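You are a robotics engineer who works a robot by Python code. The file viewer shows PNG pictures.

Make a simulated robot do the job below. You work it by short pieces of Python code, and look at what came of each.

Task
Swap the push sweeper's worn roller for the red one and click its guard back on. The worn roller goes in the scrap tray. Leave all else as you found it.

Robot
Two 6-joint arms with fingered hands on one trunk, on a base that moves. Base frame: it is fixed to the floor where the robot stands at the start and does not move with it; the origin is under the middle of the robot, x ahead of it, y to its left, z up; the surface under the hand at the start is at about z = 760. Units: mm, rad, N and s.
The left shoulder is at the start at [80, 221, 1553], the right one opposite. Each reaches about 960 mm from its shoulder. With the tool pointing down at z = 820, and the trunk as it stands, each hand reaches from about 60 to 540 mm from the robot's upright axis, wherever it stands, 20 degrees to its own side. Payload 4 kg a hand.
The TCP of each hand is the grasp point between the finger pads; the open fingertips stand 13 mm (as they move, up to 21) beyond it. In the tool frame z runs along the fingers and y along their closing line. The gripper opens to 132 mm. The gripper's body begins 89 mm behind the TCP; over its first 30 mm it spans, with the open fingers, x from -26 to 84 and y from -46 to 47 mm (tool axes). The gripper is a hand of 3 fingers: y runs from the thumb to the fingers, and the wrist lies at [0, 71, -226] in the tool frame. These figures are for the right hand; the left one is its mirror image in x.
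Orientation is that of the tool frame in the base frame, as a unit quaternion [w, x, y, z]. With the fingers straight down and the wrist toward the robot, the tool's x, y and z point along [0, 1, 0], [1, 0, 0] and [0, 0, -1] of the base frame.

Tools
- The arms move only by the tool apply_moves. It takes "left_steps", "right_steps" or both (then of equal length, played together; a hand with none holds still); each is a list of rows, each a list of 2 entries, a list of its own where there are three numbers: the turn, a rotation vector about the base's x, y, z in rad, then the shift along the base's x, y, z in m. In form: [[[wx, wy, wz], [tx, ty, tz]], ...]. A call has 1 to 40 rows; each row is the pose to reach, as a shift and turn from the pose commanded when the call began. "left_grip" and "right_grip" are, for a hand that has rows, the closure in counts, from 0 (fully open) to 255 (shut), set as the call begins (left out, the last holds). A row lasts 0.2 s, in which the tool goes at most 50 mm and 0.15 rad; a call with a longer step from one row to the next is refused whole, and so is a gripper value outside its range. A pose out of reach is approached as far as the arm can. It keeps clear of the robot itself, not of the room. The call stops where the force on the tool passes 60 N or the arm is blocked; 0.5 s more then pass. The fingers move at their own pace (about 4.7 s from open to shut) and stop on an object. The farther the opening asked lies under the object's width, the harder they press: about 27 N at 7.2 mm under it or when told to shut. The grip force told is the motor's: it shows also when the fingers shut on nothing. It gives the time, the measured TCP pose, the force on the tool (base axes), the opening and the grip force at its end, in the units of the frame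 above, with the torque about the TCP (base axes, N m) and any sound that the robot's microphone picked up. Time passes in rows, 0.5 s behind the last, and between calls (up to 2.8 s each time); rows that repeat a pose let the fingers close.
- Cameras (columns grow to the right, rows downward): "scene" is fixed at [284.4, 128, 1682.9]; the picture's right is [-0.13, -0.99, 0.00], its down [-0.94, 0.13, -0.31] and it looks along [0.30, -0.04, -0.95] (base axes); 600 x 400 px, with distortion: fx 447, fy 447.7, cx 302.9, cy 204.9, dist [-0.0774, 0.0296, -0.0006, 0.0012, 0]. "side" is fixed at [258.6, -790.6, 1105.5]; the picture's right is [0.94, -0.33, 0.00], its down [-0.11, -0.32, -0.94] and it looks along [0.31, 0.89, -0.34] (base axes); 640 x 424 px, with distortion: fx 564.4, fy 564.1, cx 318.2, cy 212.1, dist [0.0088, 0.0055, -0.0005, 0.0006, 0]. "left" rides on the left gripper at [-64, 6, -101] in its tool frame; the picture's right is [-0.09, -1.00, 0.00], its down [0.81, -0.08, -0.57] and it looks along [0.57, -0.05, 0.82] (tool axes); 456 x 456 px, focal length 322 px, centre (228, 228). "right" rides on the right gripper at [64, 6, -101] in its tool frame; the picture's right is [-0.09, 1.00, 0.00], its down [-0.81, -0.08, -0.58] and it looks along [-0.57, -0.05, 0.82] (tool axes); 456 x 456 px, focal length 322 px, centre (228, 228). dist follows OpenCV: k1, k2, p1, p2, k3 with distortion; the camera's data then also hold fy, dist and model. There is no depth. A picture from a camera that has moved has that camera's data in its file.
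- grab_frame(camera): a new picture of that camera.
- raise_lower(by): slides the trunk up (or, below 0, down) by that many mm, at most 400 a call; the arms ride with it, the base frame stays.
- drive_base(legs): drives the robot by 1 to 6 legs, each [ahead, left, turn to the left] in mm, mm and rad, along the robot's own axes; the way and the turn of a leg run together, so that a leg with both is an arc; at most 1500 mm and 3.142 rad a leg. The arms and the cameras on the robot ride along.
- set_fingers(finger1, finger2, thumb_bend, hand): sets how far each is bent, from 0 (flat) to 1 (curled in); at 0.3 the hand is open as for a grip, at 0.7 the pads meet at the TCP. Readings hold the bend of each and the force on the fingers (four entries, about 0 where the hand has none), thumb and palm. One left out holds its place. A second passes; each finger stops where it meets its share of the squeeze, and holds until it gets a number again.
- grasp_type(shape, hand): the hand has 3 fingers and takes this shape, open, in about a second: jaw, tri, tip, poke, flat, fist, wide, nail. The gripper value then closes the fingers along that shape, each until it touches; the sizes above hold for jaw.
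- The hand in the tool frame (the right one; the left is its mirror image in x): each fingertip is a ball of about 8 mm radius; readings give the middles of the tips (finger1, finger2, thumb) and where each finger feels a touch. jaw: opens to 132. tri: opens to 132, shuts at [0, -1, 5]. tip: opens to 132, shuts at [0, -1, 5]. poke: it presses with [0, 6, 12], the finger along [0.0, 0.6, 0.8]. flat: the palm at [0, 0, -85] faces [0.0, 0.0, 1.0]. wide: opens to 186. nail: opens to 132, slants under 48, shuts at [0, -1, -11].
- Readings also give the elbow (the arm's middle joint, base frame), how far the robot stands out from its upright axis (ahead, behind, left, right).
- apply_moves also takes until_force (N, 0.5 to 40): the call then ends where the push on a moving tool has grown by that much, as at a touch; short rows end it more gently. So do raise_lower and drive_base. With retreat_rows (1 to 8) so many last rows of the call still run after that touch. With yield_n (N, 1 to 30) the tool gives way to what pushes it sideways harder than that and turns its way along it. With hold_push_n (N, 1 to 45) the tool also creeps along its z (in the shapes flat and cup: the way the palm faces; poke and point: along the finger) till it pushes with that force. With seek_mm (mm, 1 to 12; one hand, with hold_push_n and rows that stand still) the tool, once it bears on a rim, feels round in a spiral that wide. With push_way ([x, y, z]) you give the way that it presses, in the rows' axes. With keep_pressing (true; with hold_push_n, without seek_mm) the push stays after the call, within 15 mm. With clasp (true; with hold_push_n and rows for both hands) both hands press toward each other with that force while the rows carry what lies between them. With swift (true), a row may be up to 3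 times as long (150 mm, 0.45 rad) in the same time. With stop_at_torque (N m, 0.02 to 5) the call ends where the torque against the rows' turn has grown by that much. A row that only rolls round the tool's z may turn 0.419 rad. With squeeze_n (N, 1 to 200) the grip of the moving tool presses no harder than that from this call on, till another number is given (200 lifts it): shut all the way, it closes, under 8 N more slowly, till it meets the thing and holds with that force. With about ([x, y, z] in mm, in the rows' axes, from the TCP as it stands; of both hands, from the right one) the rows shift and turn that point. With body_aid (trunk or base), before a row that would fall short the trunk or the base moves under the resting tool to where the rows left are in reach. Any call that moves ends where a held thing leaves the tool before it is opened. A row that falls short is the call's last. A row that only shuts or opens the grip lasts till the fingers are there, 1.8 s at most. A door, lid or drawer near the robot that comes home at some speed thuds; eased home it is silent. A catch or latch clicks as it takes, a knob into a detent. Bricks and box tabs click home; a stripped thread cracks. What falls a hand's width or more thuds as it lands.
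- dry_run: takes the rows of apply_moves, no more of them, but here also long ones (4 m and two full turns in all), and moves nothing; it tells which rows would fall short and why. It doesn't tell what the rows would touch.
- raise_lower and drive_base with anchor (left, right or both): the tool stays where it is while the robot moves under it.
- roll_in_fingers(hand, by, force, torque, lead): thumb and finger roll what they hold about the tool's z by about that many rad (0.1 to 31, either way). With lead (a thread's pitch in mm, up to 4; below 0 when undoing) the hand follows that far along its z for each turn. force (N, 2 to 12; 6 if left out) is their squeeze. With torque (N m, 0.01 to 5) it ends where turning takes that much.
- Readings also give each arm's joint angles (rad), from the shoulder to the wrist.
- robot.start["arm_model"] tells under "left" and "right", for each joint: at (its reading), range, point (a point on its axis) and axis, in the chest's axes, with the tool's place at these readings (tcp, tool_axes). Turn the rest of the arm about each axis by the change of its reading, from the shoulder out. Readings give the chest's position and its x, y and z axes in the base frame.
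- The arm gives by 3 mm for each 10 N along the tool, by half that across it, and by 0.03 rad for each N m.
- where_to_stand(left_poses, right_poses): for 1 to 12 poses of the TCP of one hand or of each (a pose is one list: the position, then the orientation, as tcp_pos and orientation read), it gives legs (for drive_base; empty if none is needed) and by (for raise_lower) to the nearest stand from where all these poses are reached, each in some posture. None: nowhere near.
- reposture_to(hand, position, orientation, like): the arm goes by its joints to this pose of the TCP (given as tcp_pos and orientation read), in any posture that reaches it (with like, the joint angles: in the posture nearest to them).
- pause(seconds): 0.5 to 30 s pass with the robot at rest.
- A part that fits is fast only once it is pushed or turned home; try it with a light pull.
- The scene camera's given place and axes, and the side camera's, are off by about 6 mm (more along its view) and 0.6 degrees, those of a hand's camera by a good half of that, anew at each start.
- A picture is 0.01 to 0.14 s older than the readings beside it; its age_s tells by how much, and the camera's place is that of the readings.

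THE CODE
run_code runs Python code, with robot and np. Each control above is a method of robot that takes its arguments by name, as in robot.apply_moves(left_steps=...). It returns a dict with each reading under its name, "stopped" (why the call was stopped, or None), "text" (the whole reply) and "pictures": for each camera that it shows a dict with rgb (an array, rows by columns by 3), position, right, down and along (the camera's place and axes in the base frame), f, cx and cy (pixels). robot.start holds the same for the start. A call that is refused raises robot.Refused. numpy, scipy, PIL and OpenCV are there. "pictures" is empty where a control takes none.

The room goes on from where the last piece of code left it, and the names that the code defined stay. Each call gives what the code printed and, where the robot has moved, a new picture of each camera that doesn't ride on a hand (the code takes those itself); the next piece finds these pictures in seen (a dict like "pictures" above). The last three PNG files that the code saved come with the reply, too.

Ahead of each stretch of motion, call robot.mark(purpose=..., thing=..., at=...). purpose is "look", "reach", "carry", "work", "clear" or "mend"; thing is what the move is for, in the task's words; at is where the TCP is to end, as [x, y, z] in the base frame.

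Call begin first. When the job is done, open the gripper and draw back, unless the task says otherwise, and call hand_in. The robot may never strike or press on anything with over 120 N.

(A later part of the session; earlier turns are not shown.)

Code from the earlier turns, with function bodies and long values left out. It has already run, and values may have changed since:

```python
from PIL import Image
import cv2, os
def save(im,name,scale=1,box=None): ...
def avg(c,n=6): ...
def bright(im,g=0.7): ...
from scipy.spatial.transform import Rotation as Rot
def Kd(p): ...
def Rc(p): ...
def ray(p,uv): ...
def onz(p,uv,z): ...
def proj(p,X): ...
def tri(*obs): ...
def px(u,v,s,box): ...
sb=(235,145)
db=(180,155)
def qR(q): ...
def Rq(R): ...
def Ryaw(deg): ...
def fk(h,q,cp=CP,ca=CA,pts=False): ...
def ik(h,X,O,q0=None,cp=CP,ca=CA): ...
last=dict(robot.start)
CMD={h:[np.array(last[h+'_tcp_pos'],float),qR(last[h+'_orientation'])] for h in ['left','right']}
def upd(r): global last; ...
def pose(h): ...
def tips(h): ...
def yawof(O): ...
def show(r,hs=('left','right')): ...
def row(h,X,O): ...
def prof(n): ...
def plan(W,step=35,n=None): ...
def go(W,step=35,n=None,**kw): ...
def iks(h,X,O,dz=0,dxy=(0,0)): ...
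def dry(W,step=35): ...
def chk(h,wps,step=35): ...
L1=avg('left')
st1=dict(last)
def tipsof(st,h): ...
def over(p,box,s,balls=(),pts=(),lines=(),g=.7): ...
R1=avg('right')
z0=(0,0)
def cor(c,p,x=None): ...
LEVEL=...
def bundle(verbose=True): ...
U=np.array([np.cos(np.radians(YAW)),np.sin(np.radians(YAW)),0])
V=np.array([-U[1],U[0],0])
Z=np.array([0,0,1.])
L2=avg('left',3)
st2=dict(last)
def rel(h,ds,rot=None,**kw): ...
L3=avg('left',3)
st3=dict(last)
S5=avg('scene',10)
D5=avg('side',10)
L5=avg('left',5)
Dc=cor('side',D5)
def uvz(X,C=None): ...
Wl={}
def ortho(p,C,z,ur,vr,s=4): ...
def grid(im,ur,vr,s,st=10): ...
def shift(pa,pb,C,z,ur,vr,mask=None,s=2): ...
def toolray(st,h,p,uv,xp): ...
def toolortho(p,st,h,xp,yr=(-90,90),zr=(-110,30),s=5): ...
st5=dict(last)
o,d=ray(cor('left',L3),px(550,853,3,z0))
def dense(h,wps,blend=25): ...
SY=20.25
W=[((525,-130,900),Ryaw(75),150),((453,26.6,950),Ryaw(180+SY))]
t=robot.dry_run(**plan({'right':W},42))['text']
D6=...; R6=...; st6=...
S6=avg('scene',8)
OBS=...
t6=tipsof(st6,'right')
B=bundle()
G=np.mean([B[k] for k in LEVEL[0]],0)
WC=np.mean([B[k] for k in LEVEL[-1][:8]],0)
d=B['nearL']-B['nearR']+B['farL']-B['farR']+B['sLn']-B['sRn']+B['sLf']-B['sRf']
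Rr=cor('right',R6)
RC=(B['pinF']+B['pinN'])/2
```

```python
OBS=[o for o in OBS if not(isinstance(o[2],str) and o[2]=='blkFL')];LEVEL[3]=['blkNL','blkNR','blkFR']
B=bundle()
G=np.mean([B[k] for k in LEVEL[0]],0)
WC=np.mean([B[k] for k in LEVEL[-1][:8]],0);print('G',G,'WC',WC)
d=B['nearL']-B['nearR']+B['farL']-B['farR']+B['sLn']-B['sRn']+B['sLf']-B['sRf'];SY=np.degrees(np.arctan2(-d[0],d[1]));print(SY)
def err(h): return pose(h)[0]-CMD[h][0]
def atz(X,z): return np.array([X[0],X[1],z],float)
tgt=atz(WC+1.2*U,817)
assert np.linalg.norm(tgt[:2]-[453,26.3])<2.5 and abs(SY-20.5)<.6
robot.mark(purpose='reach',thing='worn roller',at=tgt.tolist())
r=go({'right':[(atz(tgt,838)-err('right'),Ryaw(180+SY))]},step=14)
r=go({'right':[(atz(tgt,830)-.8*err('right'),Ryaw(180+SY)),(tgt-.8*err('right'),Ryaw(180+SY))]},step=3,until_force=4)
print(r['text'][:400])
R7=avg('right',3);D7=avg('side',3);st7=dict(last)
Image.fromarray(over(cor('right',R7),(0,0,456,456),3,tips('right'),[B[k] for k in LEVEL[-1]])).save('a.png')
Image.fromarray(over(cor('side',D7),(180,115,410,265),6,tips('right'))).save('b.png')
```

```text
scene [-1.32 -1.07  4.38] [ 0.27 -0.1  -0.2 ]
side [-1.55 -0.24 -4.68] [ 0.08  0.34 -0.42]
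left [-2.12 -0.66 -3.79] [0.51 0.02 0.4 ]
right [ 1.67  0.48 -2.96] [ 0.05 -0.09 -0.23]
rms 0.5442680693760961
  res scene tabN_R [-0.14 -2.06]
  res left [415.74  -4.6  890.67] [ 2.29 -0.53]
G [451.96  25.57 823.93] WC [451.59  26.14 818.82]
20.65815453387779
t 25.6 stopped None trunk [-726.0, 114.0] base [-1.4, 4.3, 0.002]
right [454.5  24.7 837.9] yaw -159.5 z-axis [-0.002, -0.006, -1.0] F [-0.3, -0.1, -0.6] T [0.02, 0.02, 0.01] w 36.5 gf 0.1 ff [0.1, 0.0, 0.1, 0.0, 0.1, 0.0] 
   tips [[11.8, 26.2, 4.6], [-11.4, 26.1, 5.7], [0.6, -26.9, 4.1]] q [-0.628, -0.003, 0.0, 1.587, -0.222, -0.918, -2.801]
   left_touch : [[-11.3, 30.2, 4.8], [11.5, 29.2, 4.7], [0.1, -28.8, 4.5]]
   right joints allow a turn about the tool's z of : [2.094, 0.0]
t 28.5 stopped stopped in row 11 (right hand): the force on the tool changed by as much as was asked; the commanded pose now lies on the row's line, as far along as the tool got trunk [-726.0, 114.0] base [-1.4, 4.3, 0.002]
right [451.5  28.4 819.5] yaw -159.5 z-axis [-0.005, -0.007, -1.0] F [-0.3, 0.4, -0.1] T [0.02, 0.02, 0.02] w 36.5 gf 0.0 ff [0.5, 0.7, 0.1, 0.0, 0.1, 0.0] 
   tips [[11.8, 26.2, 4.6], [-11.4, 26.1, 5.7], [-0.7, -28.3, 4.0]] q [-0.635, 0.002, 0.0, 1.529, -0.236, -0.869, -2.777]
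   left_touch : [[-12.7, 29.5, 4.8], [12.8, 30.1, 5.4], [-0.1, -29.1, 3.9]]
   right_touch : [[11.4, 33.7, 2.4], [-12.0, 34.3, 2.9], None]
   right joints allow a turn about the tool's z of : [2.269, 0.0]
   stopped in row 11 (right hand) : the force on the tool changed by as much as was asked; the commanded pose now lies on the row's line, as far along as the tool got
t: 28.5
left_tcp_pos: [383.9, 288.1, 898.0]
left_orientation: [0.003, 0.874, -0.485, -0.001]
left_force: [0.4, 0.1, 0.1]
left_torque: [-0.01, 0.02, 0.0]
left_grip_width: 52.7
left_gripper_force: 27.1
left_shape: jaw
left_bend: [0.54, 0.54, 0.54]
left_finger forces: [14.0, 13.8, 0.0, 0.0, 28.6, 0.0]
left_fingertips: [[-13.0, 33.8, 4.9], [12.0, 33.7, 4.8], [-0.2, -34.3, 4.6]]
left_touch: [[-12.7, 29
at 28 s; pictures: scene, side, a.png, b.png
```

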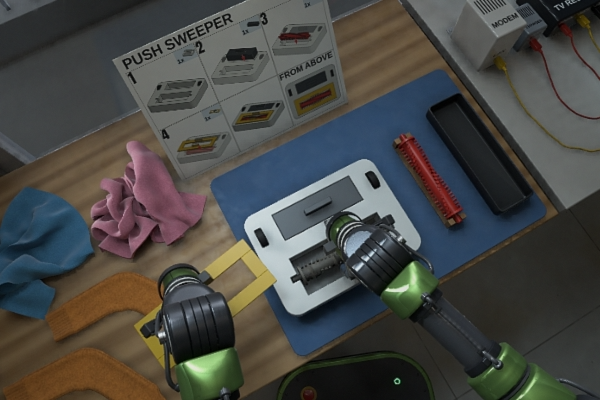

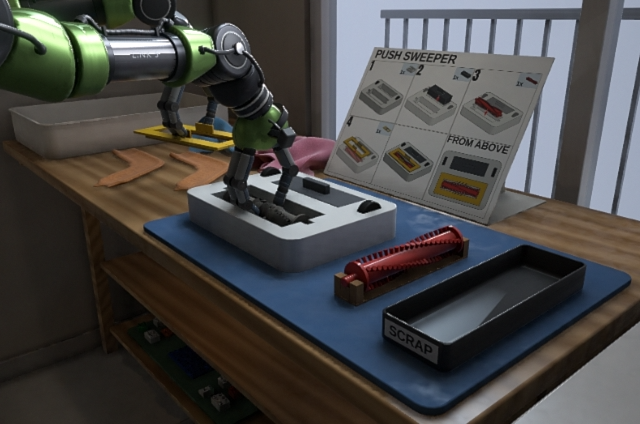

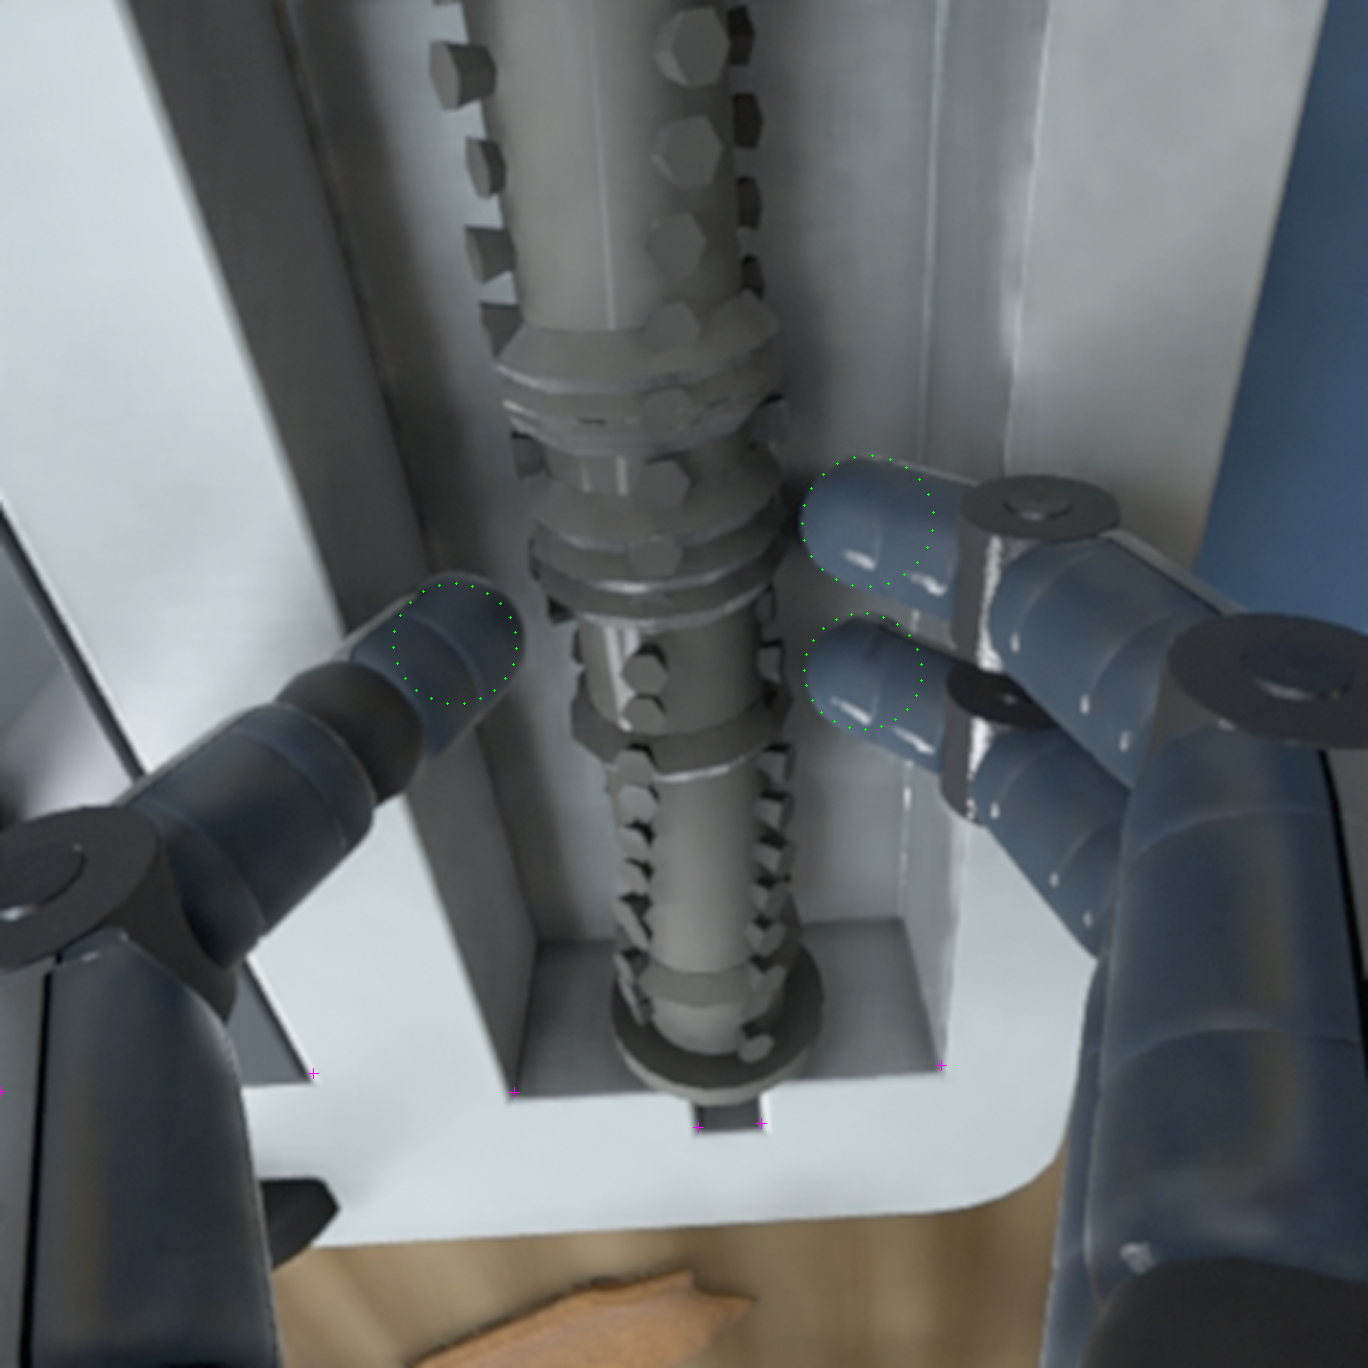

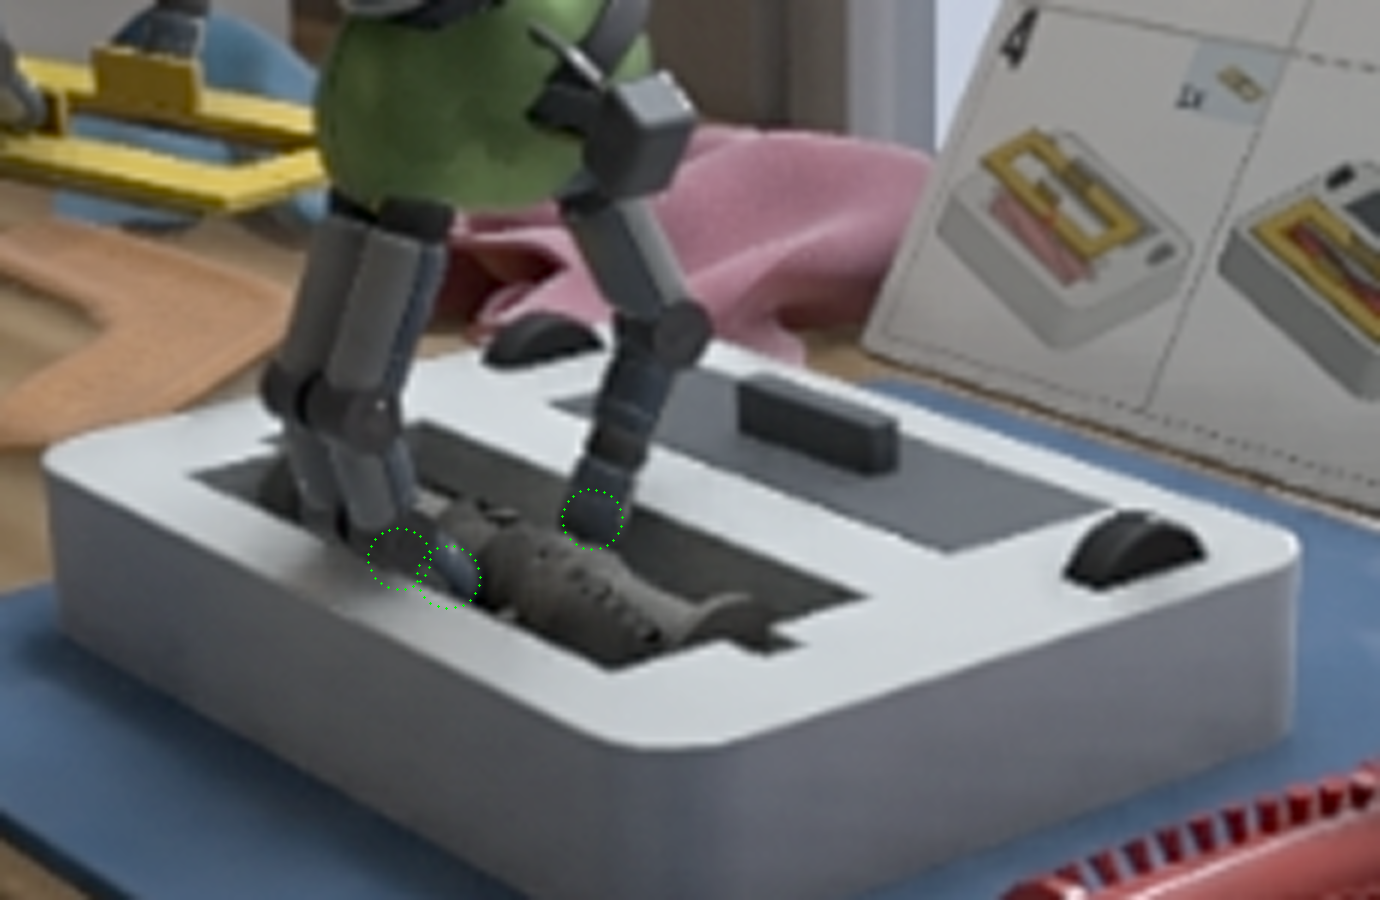

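```python
r=rel('right',[.3*U-1*Z,.6*U-2.5*Z,.6*U-3.5*Z],right_grip=198,squeeze_n=18)
print(uvz(pose('right')[0],WC))
```

```text
t 29.2 stopped None trunk [-726.0, 114.0] base [-1.4, 4.3, 0.002]
right [452.2  28.7 819.1] yaw -159.5 z-axis [-0.001, -0.004, -1.0] F [0.1, 0.3, 6.5] T [-0.04, 0.01, 0.01] w 34.7 gf 17.8 ff [8.4, 8.5, 0.0, 0.0, 16.2, 0.1] 
   tips [[12.4, 24.0, 5.1], [-11.7, 24.1, 4.9], [0.5, -24.7, 3.3]] q [-0.637, 0.003, 0.0, 1.522, -0.237, -0.862, -2.773]
   left_touch : [[-10.8, 29.6, 5.3], [11.2, 29.9, 5.0], [0.2, -29.2, 3.6]]
   right_touch : [[11.6, 19.4, 6.3], [-10.7, 18.7, 5.9], [-0.3, -18.9, 6.2]]
   right joints allow a turn about the tool's z of : [2.269, 0.0]
[  1.47   2.18 819.1 ]
at 29 s; pictures: scene, side
```

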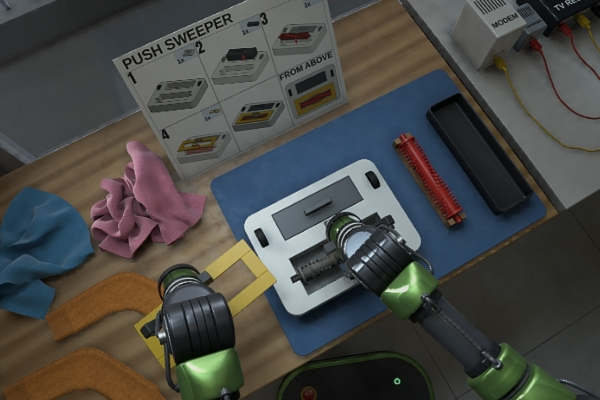

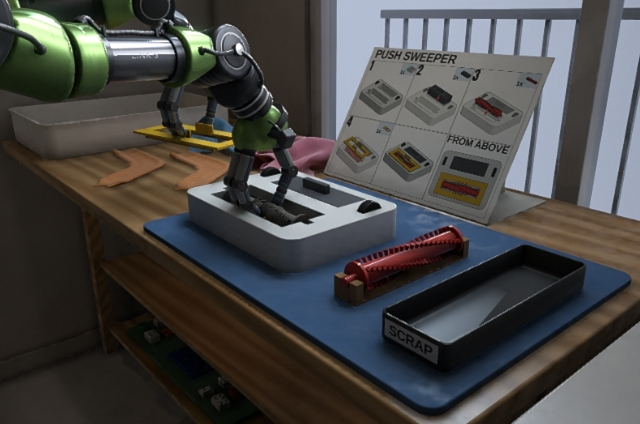

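```python
R8=avg('right',5);st8=dict(last);WORN_POSE=pose('right')
robot.mark(purpose='carry',thing='worn roller',at=[452,28,846])
r=rel('right',[[0,0,z] for z in [2,5,9,14,19,24,28,30]],until_force=22)
R9=avg('right',3);D9=avg('side',3);st9=dict(last)
Image.fromarray(np.hstack([over(cor('right',R8),(0,0,456,456),1.7),over(cor('right',R9),(0,0,456,456),1.7)])).save('a.png')
Image.fromarray(over(cor('side',D9),(180,115,410,265),6)).save('b.png')
```

```text
t 31.2 stopped None trunk [-726.0, 114.0] base [-1.4, 4.3, 0.002]
right [452.   28.1 846.2] yaw -159.5 z-axis [-0.002, -0.006, -1.0] F [0.3, 0.0, -0.8] T [-0.01, 0.0, 0.03] w 33.4 gf 15.2 ff [6.1, 6.1, 0.0, 0.0, 11.5, 0.0] 
   tips [[12.4, 24.0, 5.1], [-11.7, 24.1, 4.9], [-0.2, -25.5, 3.2]] q [-0.637, -0.005, 0.0, 1.613, -0.223, -0.942, -2.798]
   left_touch : [[-11.3, 29.8, 4.7], [11.6, 30.1, 4.6], [0.1, -28.8, 4.1]]
   right_touch : [[11.7, 18.4, 6.1], [-12.7, 19.4, 6.6], [-0.2, -18.5, 5.4]]
   right joints allow a turn about the tool's z of : [1.92, 0.0]
at 31 s; pictures: scene, side, a.png, b.png
```

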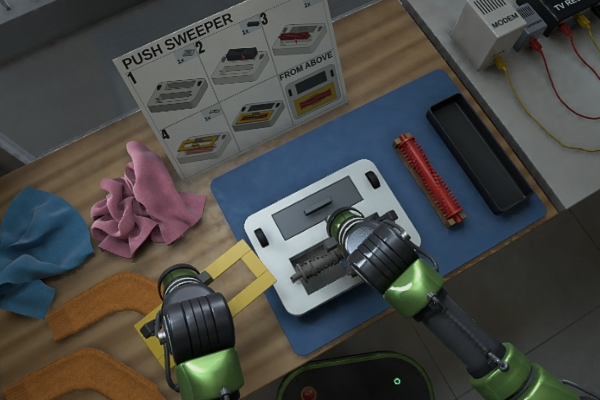

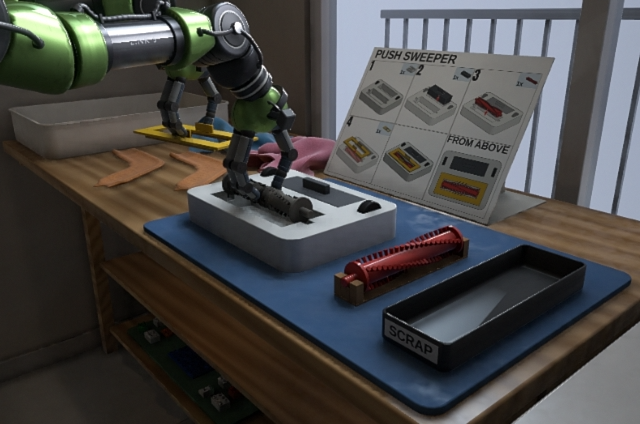

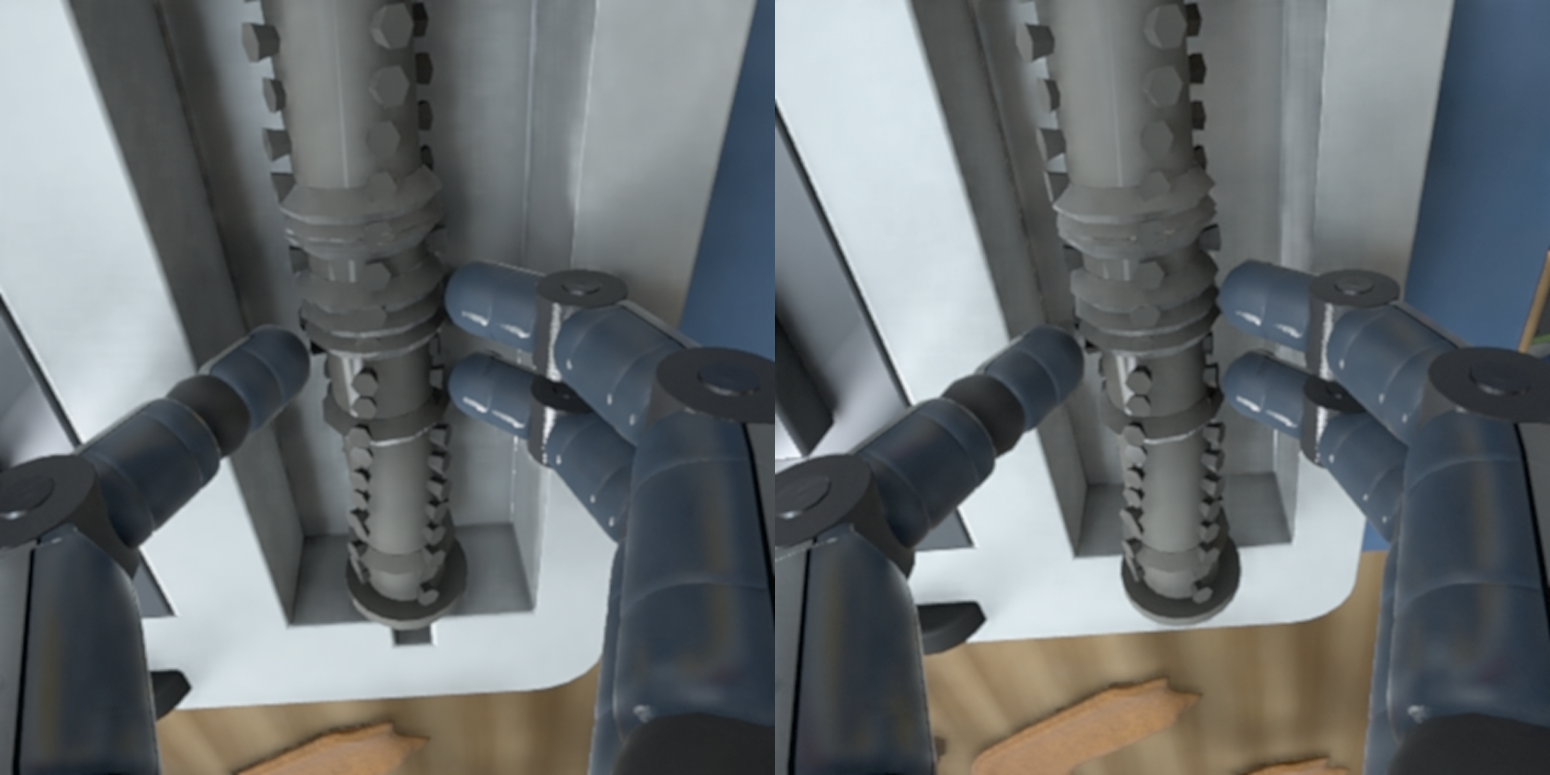

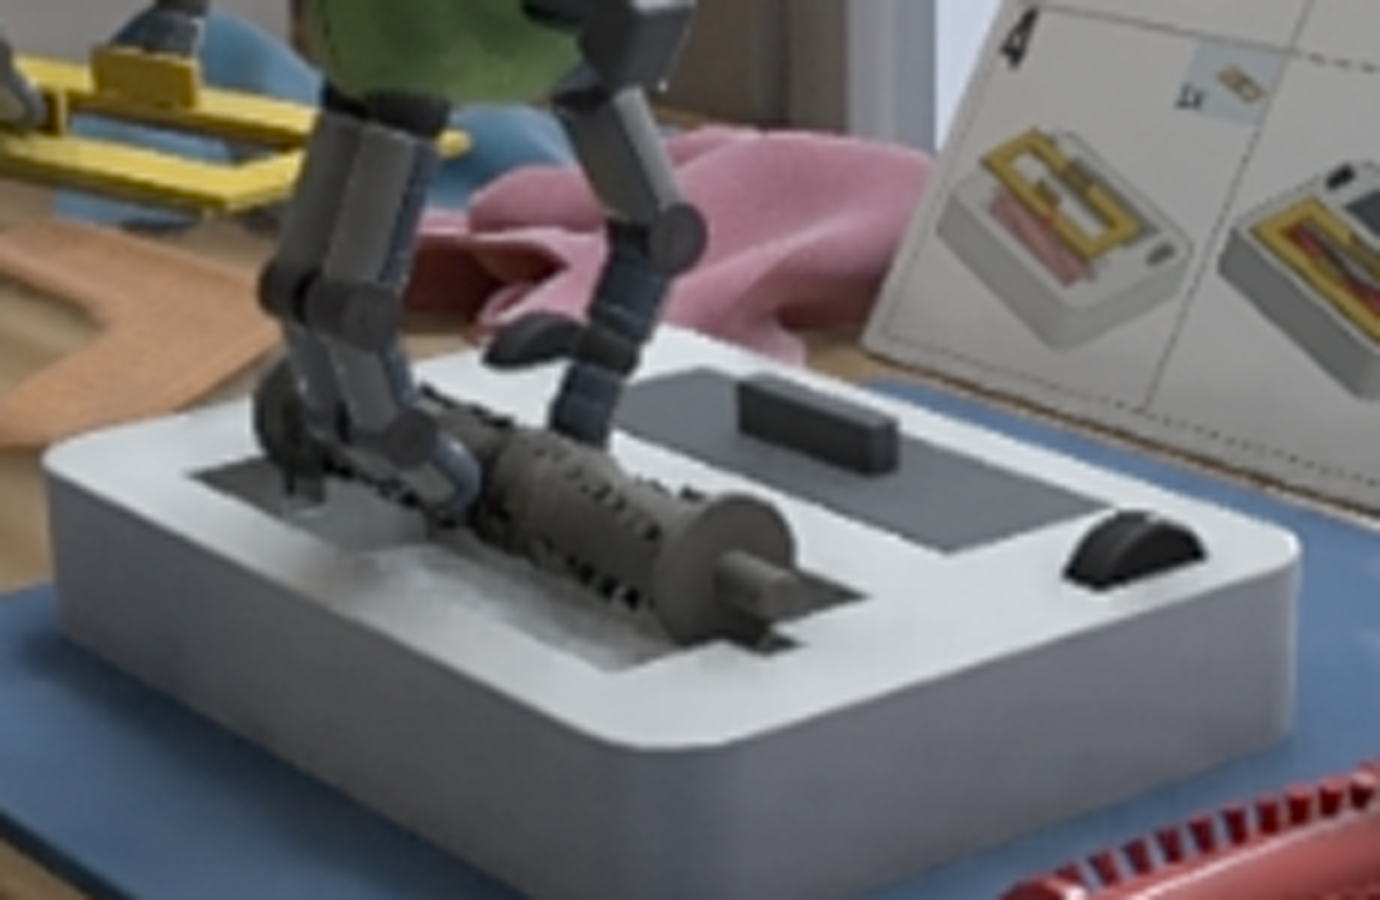

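```python
RC=(B['pinF']+B['pinN'])/2;print(RC)
TC=atz(RC+1*U-130.7*V,802)
cs=[TC+a*137*U+b*44.5*V for a,b in [(1,1),(1,-1),(-1,-1),(-1,1)]];ln=[(cs[i],cs[(i+1)%4]) for i in range(4)]
Image.fromarray(np.hstack([over(cor('scene',S6),(410,80,550,230),4,lines=ln),over(cor('side',D6),(370,230,600,380),4,lines=ln)])).save('c.png')
X0=CMD['right'][0];tp_=TC-5*U-1.3*V
W=[(atz(X0,890),Ryaw(180+SY),35),(atz(tp_,885),Ryaw(90+SY),45),(atz(tp_,842),Ryaw(90+SY))]
t=robot.dry_run(**plan({'right':W+[(atz(tp_,797),Ryaw(90+SY))]},30))['text'];print(t)
if 'every row' in t:
    robot.mark(purpose='carry',thing='worn roller',at=atz(tp_,801).tolist())
    r=go({'right':W},step=30,right_grip=215,squeeze_n=14)
    R10=avg('right',3);D10=avg('side',3);st10=dict(last)
    Image.fromarray(over(cor('right',R10),(0,0,456,456),2,lines=[ln[0],(TC+44.5*V,cs[0]),(TC-44.5*V,cs[1])])).save('a.png')
    S10=avg('scene',8);save(bright(S10['rgb']),'b.png',6,(235,145,435,325))
```

```text
[ 591.14 -185.07  796.99]
every row is in reach
right fingertips at the last pose, as now bent (base frame): [[614.0, -293.0, 792.0], [636.0, -284.0, 792.0], [642.0, -334.0, 794.0]]
t 35.8 stopped None trunk [-726.0, 114.0] base [-1.4, 4.3, 0.002]
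right [ 633.4 -312.4  840.3] yaw 110.6 z-axis [0.007, -0.005, -1.0] F [-0.2, -0.8, 0.2] T [-0.02, -0.02, 0.03] w 33.2 gf 13.7 ff [5.8, 5.8, 0.0, 0.0, 11.2, 0.0] 
   tips [[12.4, 24.0, 5.1], [-11.7, 24.1, 4.9], [-0.2, -25.5, 3.2]] q [0.044, 0.435, 0.0, 1.005, -0.689, -1.208, -1.796]
   left_touch : [[-10.7, 29.5, 5.0], [11.9, 29.9, 4.6], [-0.4, -28.5, 4.1]]
   right_touch : [[11.8, 18.2, 7.7], [-11.4, 17.2, 7.5], [-0.2, -18.4, 5.9]]
   right joints allow a turn about the tool's z of : [0.873, -0.873]
at 36 s; pictures: scene, side, c.png, a.png, b.png
```

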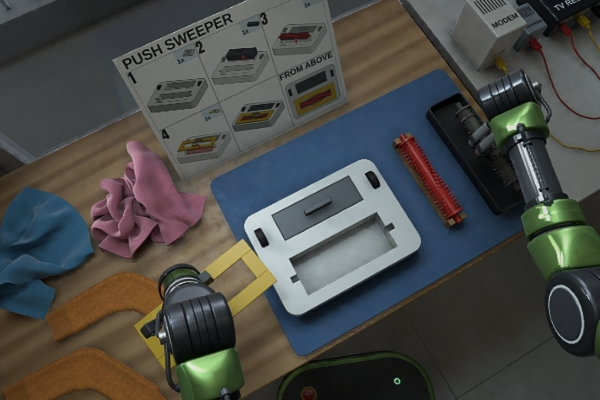

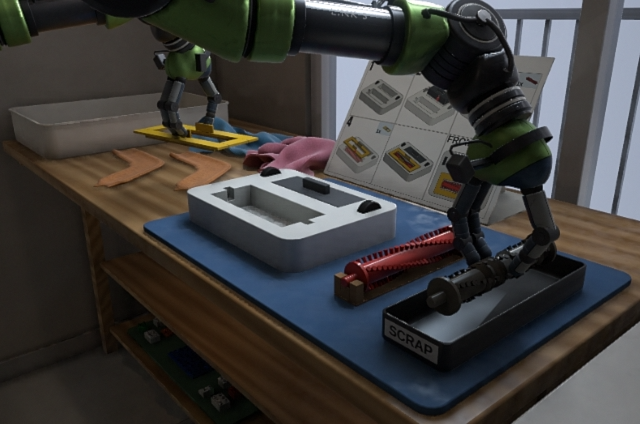

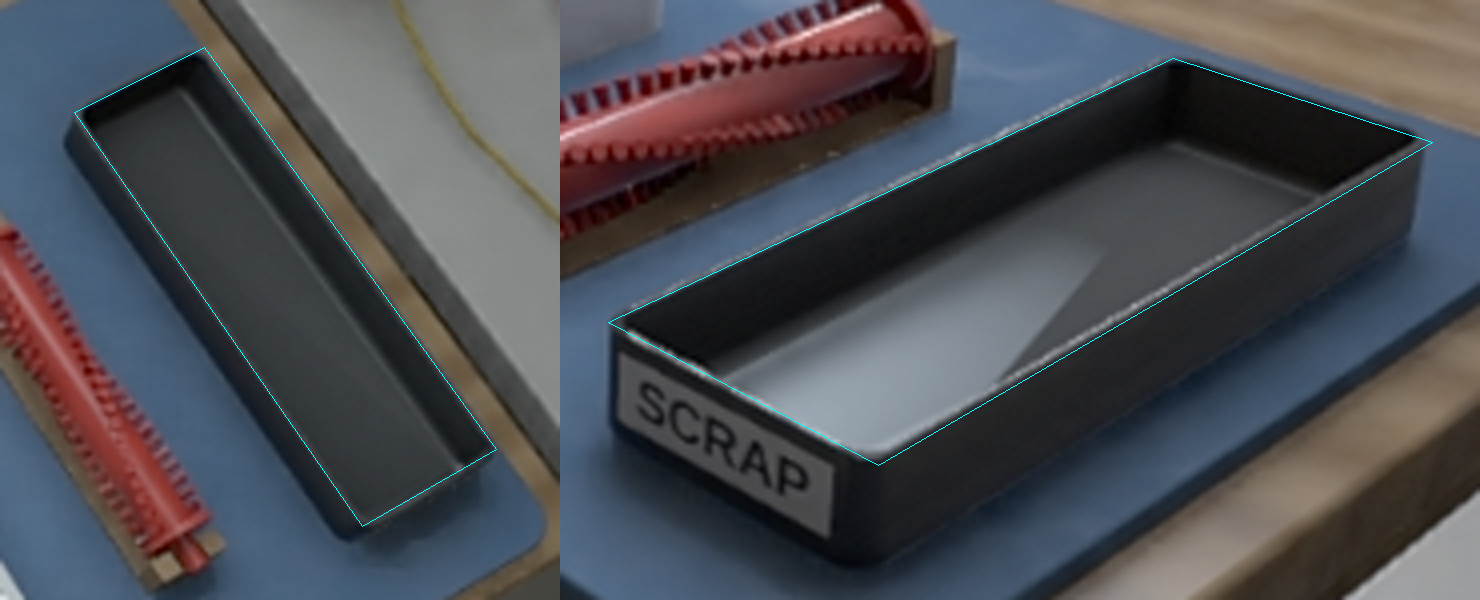

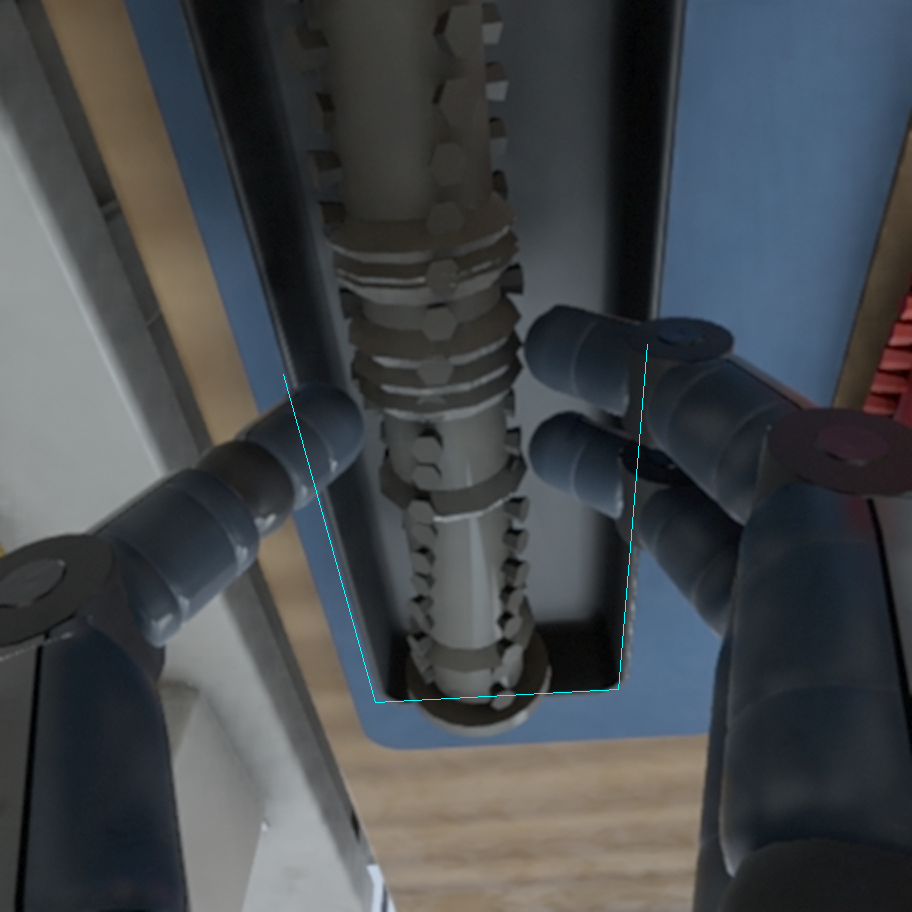

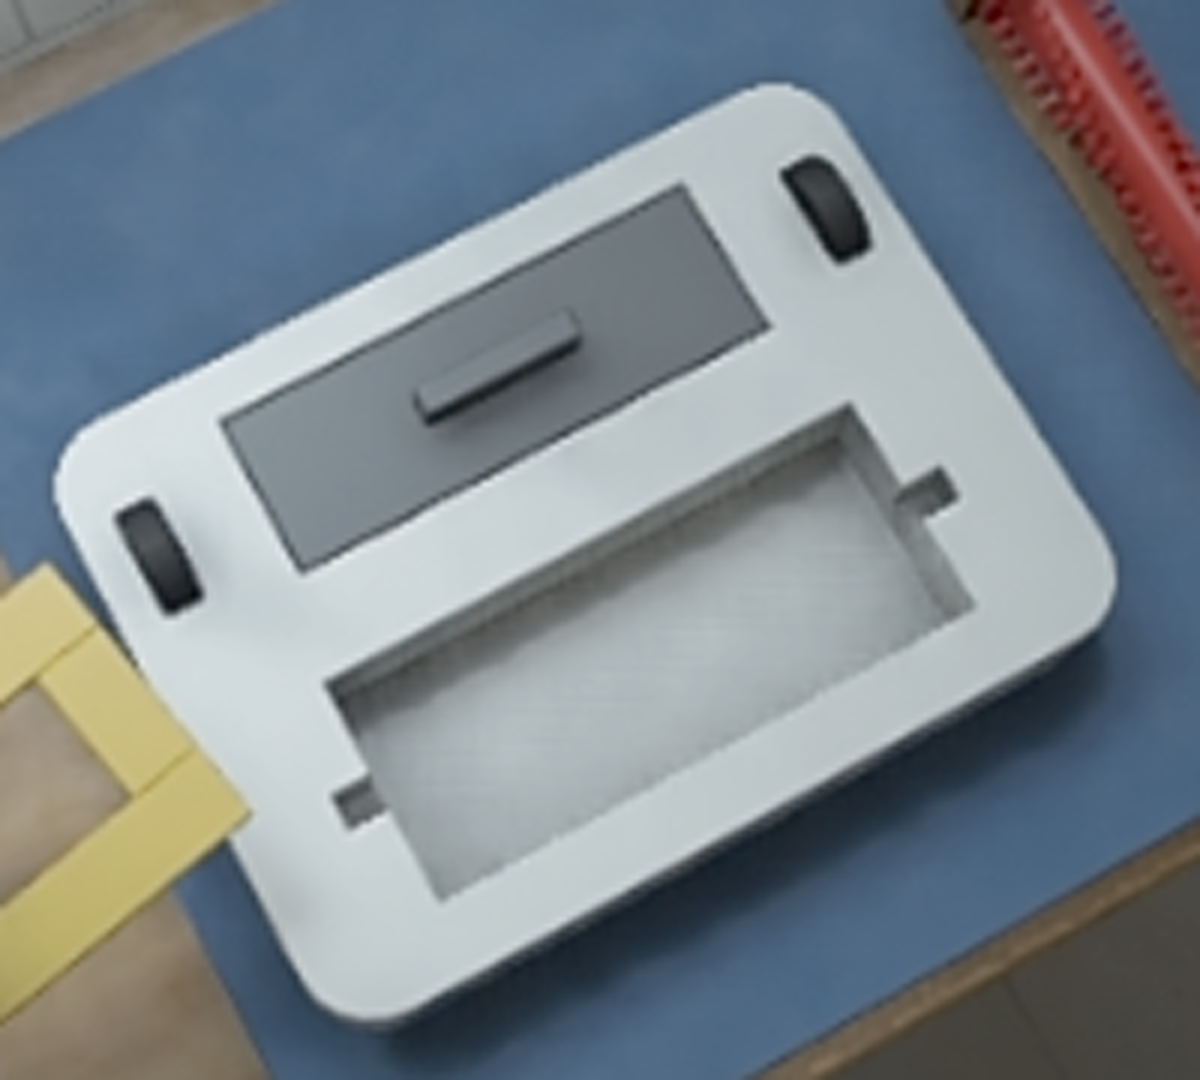

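```python
r=go({'right':[(atz(tp_+.8*V,797),Ryaw(90+SY))]},step=4.5,until_force=3)
D11=avg('side',3);save(bright(D11['rgb']),'a.png',4,(320,180,640,400))
```

```text
t 38.7 stopped stopped in row 12 (right hand): the force on the tool changed by as much as was asked; the commanded pose now lies on the row's line, as far along as the tool got trunk [-726.0, 114.0] base [-1.4, 4.3, 0.002]
right [ 632.8 -310.2  807.7] yaw 110.6 z-axis [0.007, -0.005, -1.0] F [0.3, -0.3, 0.6] T [0.01, 0.01, 0.01] w 33.9 gf 13.2 ff [6.3, 6.1, 0.0, 0.0, 12.1, 0.0] 
   tips [[12.8, 23.4, 5.6], [-12.1, 23.8, 4.8], [-0.2, -25.5, 3.2]] q [0.044, 0.469, 0.0, 0.852, -0.723, -1.115, -1.71]
   left_touch : [[-11.3, 28.6, 4.4], [12.0, 29.0, 4.9], [0.0, -28.3, 3.8]]
   right_touch : [[11.3, 18.5, 6.9], [-11.1, 18.0, 6.6], [-0.2, -19.4, 5.6]]
   right joints allow a turn about the tool's z of : [0.524, -0.873]
   stopped in row 12 (right hand) : the force on the tool changed by as much as was asked; the commanded pose now lies on the row's line, as far along as the tool got
at 39 s; pictures: scene, side, a.png
```

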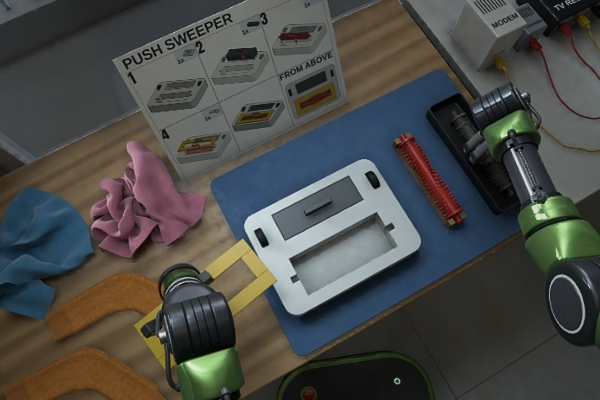

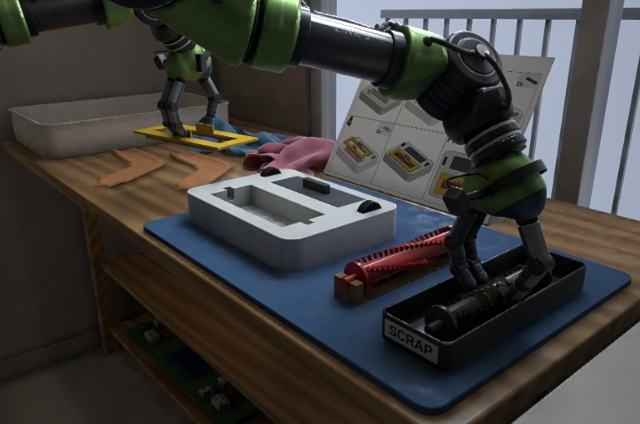

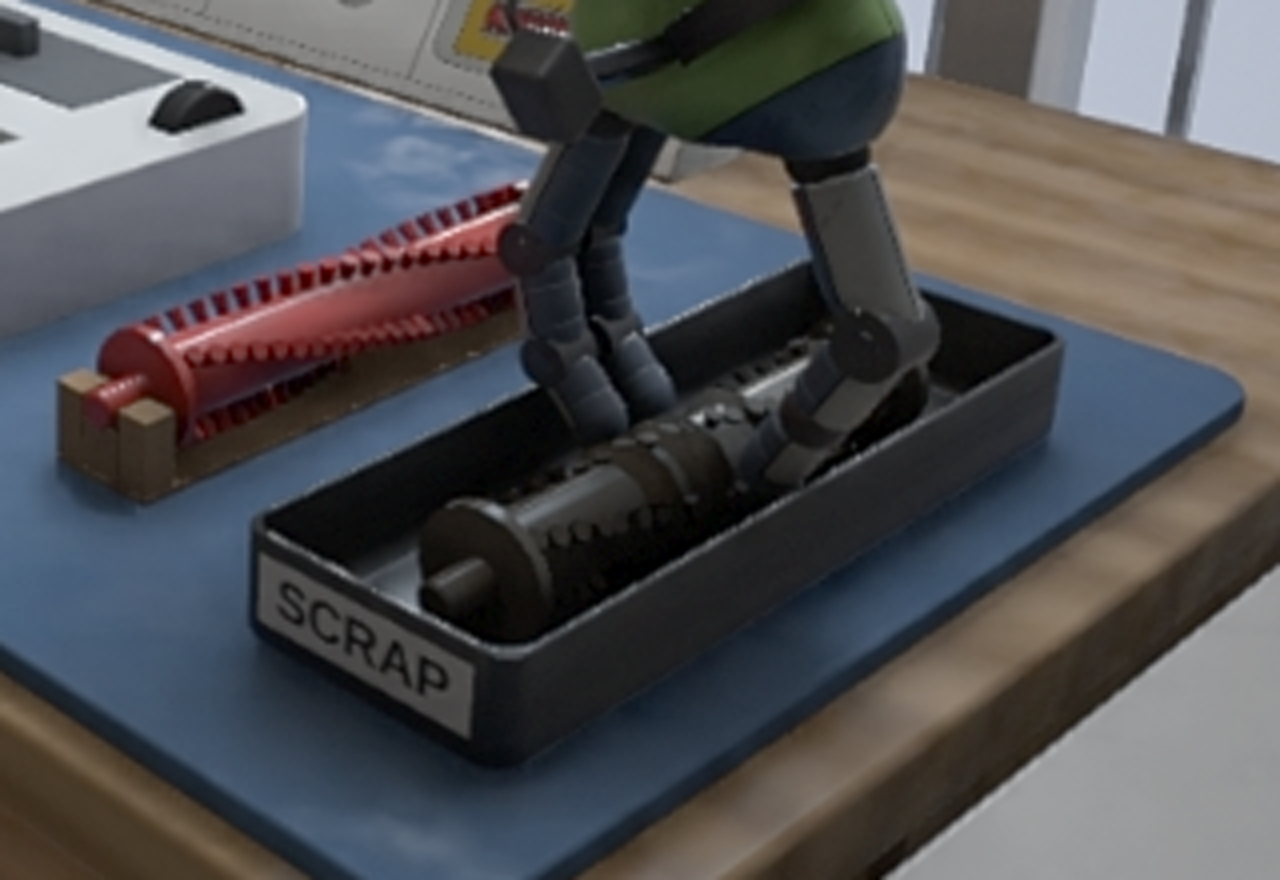

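```python
CMD['right'][1]=Ryaw(90+SY)
X0=CMD['right'][0].copy()
robot.mark(purpose='clear',thing='worn roller',at=(X0+24*Z).tolist())
r=rel('right',[[0,0,z] for z in [0,0,3,12,24]],right_grip=166)
robot.mark(purpose='reach',thing='red roller',at=atz(RC,810).tolist())
r=go({'right':[(atz(X0+10*V,860),Ryaw(90+20.6),30),(atz(RC,862),Ryaw(90+20.6),30),(atz(RC,838),Ryaw(90+20.6))]},step=28,right_grip=150)
R12=avg('right',5);D12=avg('side',5);S12=avg('scene',8);st12=dict(last)
Image.fromarray(over(cor('right',R12),(0,0,456,456),3,tips('right'),[B['pinF'],B['blkFR']],lines=[(B['pinF'],RC-60*U)])).save('a.png')
Image.fromarray(over(cor('side',D12),(320,160,640,380),4,tips('right'),[B['pinF'],B['pinN'],B['blkFR'],B['blkNR'],B['blkNL']])).save('b.png')
Image.fromarray(np.hstack([grid(bright(ortho(cor(c,p),RC,797,(-130,130),(-35,35),5)),(-130,130),(-35,35),5) for c,p in [('right',R12),('right',R1),('scene',S10)]])).save('c.png')
```

```text
t 41.1 stopped None trunk [-726.0, 114.0] base [-1.4, 4.3, 0.002]
right [ 631.9 -310.7  831.3] yaw 110.6 z-axis [0.007, -0.005, -1.0] F [0.0, 0.0, 0.3] T [-0.03, 0.02, -0.02] w 46.1 gf 0.1 ff [0.1, 0.0, 0.1, 0.0, 0.0, 0.0] 
   tips [[11.9, 31.0, 6.2], [-11.4, 30.7, 5.2], [-0.1, -32.3, 4.3]] q [0.042, 0.438, 0.0, 0.972, -0.698, -1.185, -1.773]
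   left_touch : [[-11.6, 28.9, 5.1], [11.7, 28.8, 5.2], [-0.7, -28.6, 3.9]]
   right joints allow a turn about the tool's z of : [0.873, -0.873]
t 43.5 stopped None trunk [-726.0, 114.0] base [-1.4, 4.3, 0.002]
right [ 591.2 -184.3  837.9] yaw 110.6 z-axis [0.007, -0.005, -1.0] F [-0.1, 0.0, -0.2] T [0.03, 0.02, 0.0] w 53.7 gf 0.1 ff [0.1, 0.0, 0.0, 0.1, 0.1, 0.0] 
   tips [[11.4, 34.4, 6.1], [-12.2, 34.5, 5.0], [-0.2, -36.4, 4.4]] q [-0.209, 0.328, 0.0, 1.161, -0.707, -1.407, -1.627]
   left_touch : [[-11.6, 28.8, 5.3], [12.5, 29.5, 5.0], [-0.1, -29.2, 4.1]]
   right joints allow a turn about the tool's z of : [4.887, -1.047]
at 44 s; pictures: scene, side, a.png, b.png, c.png
```

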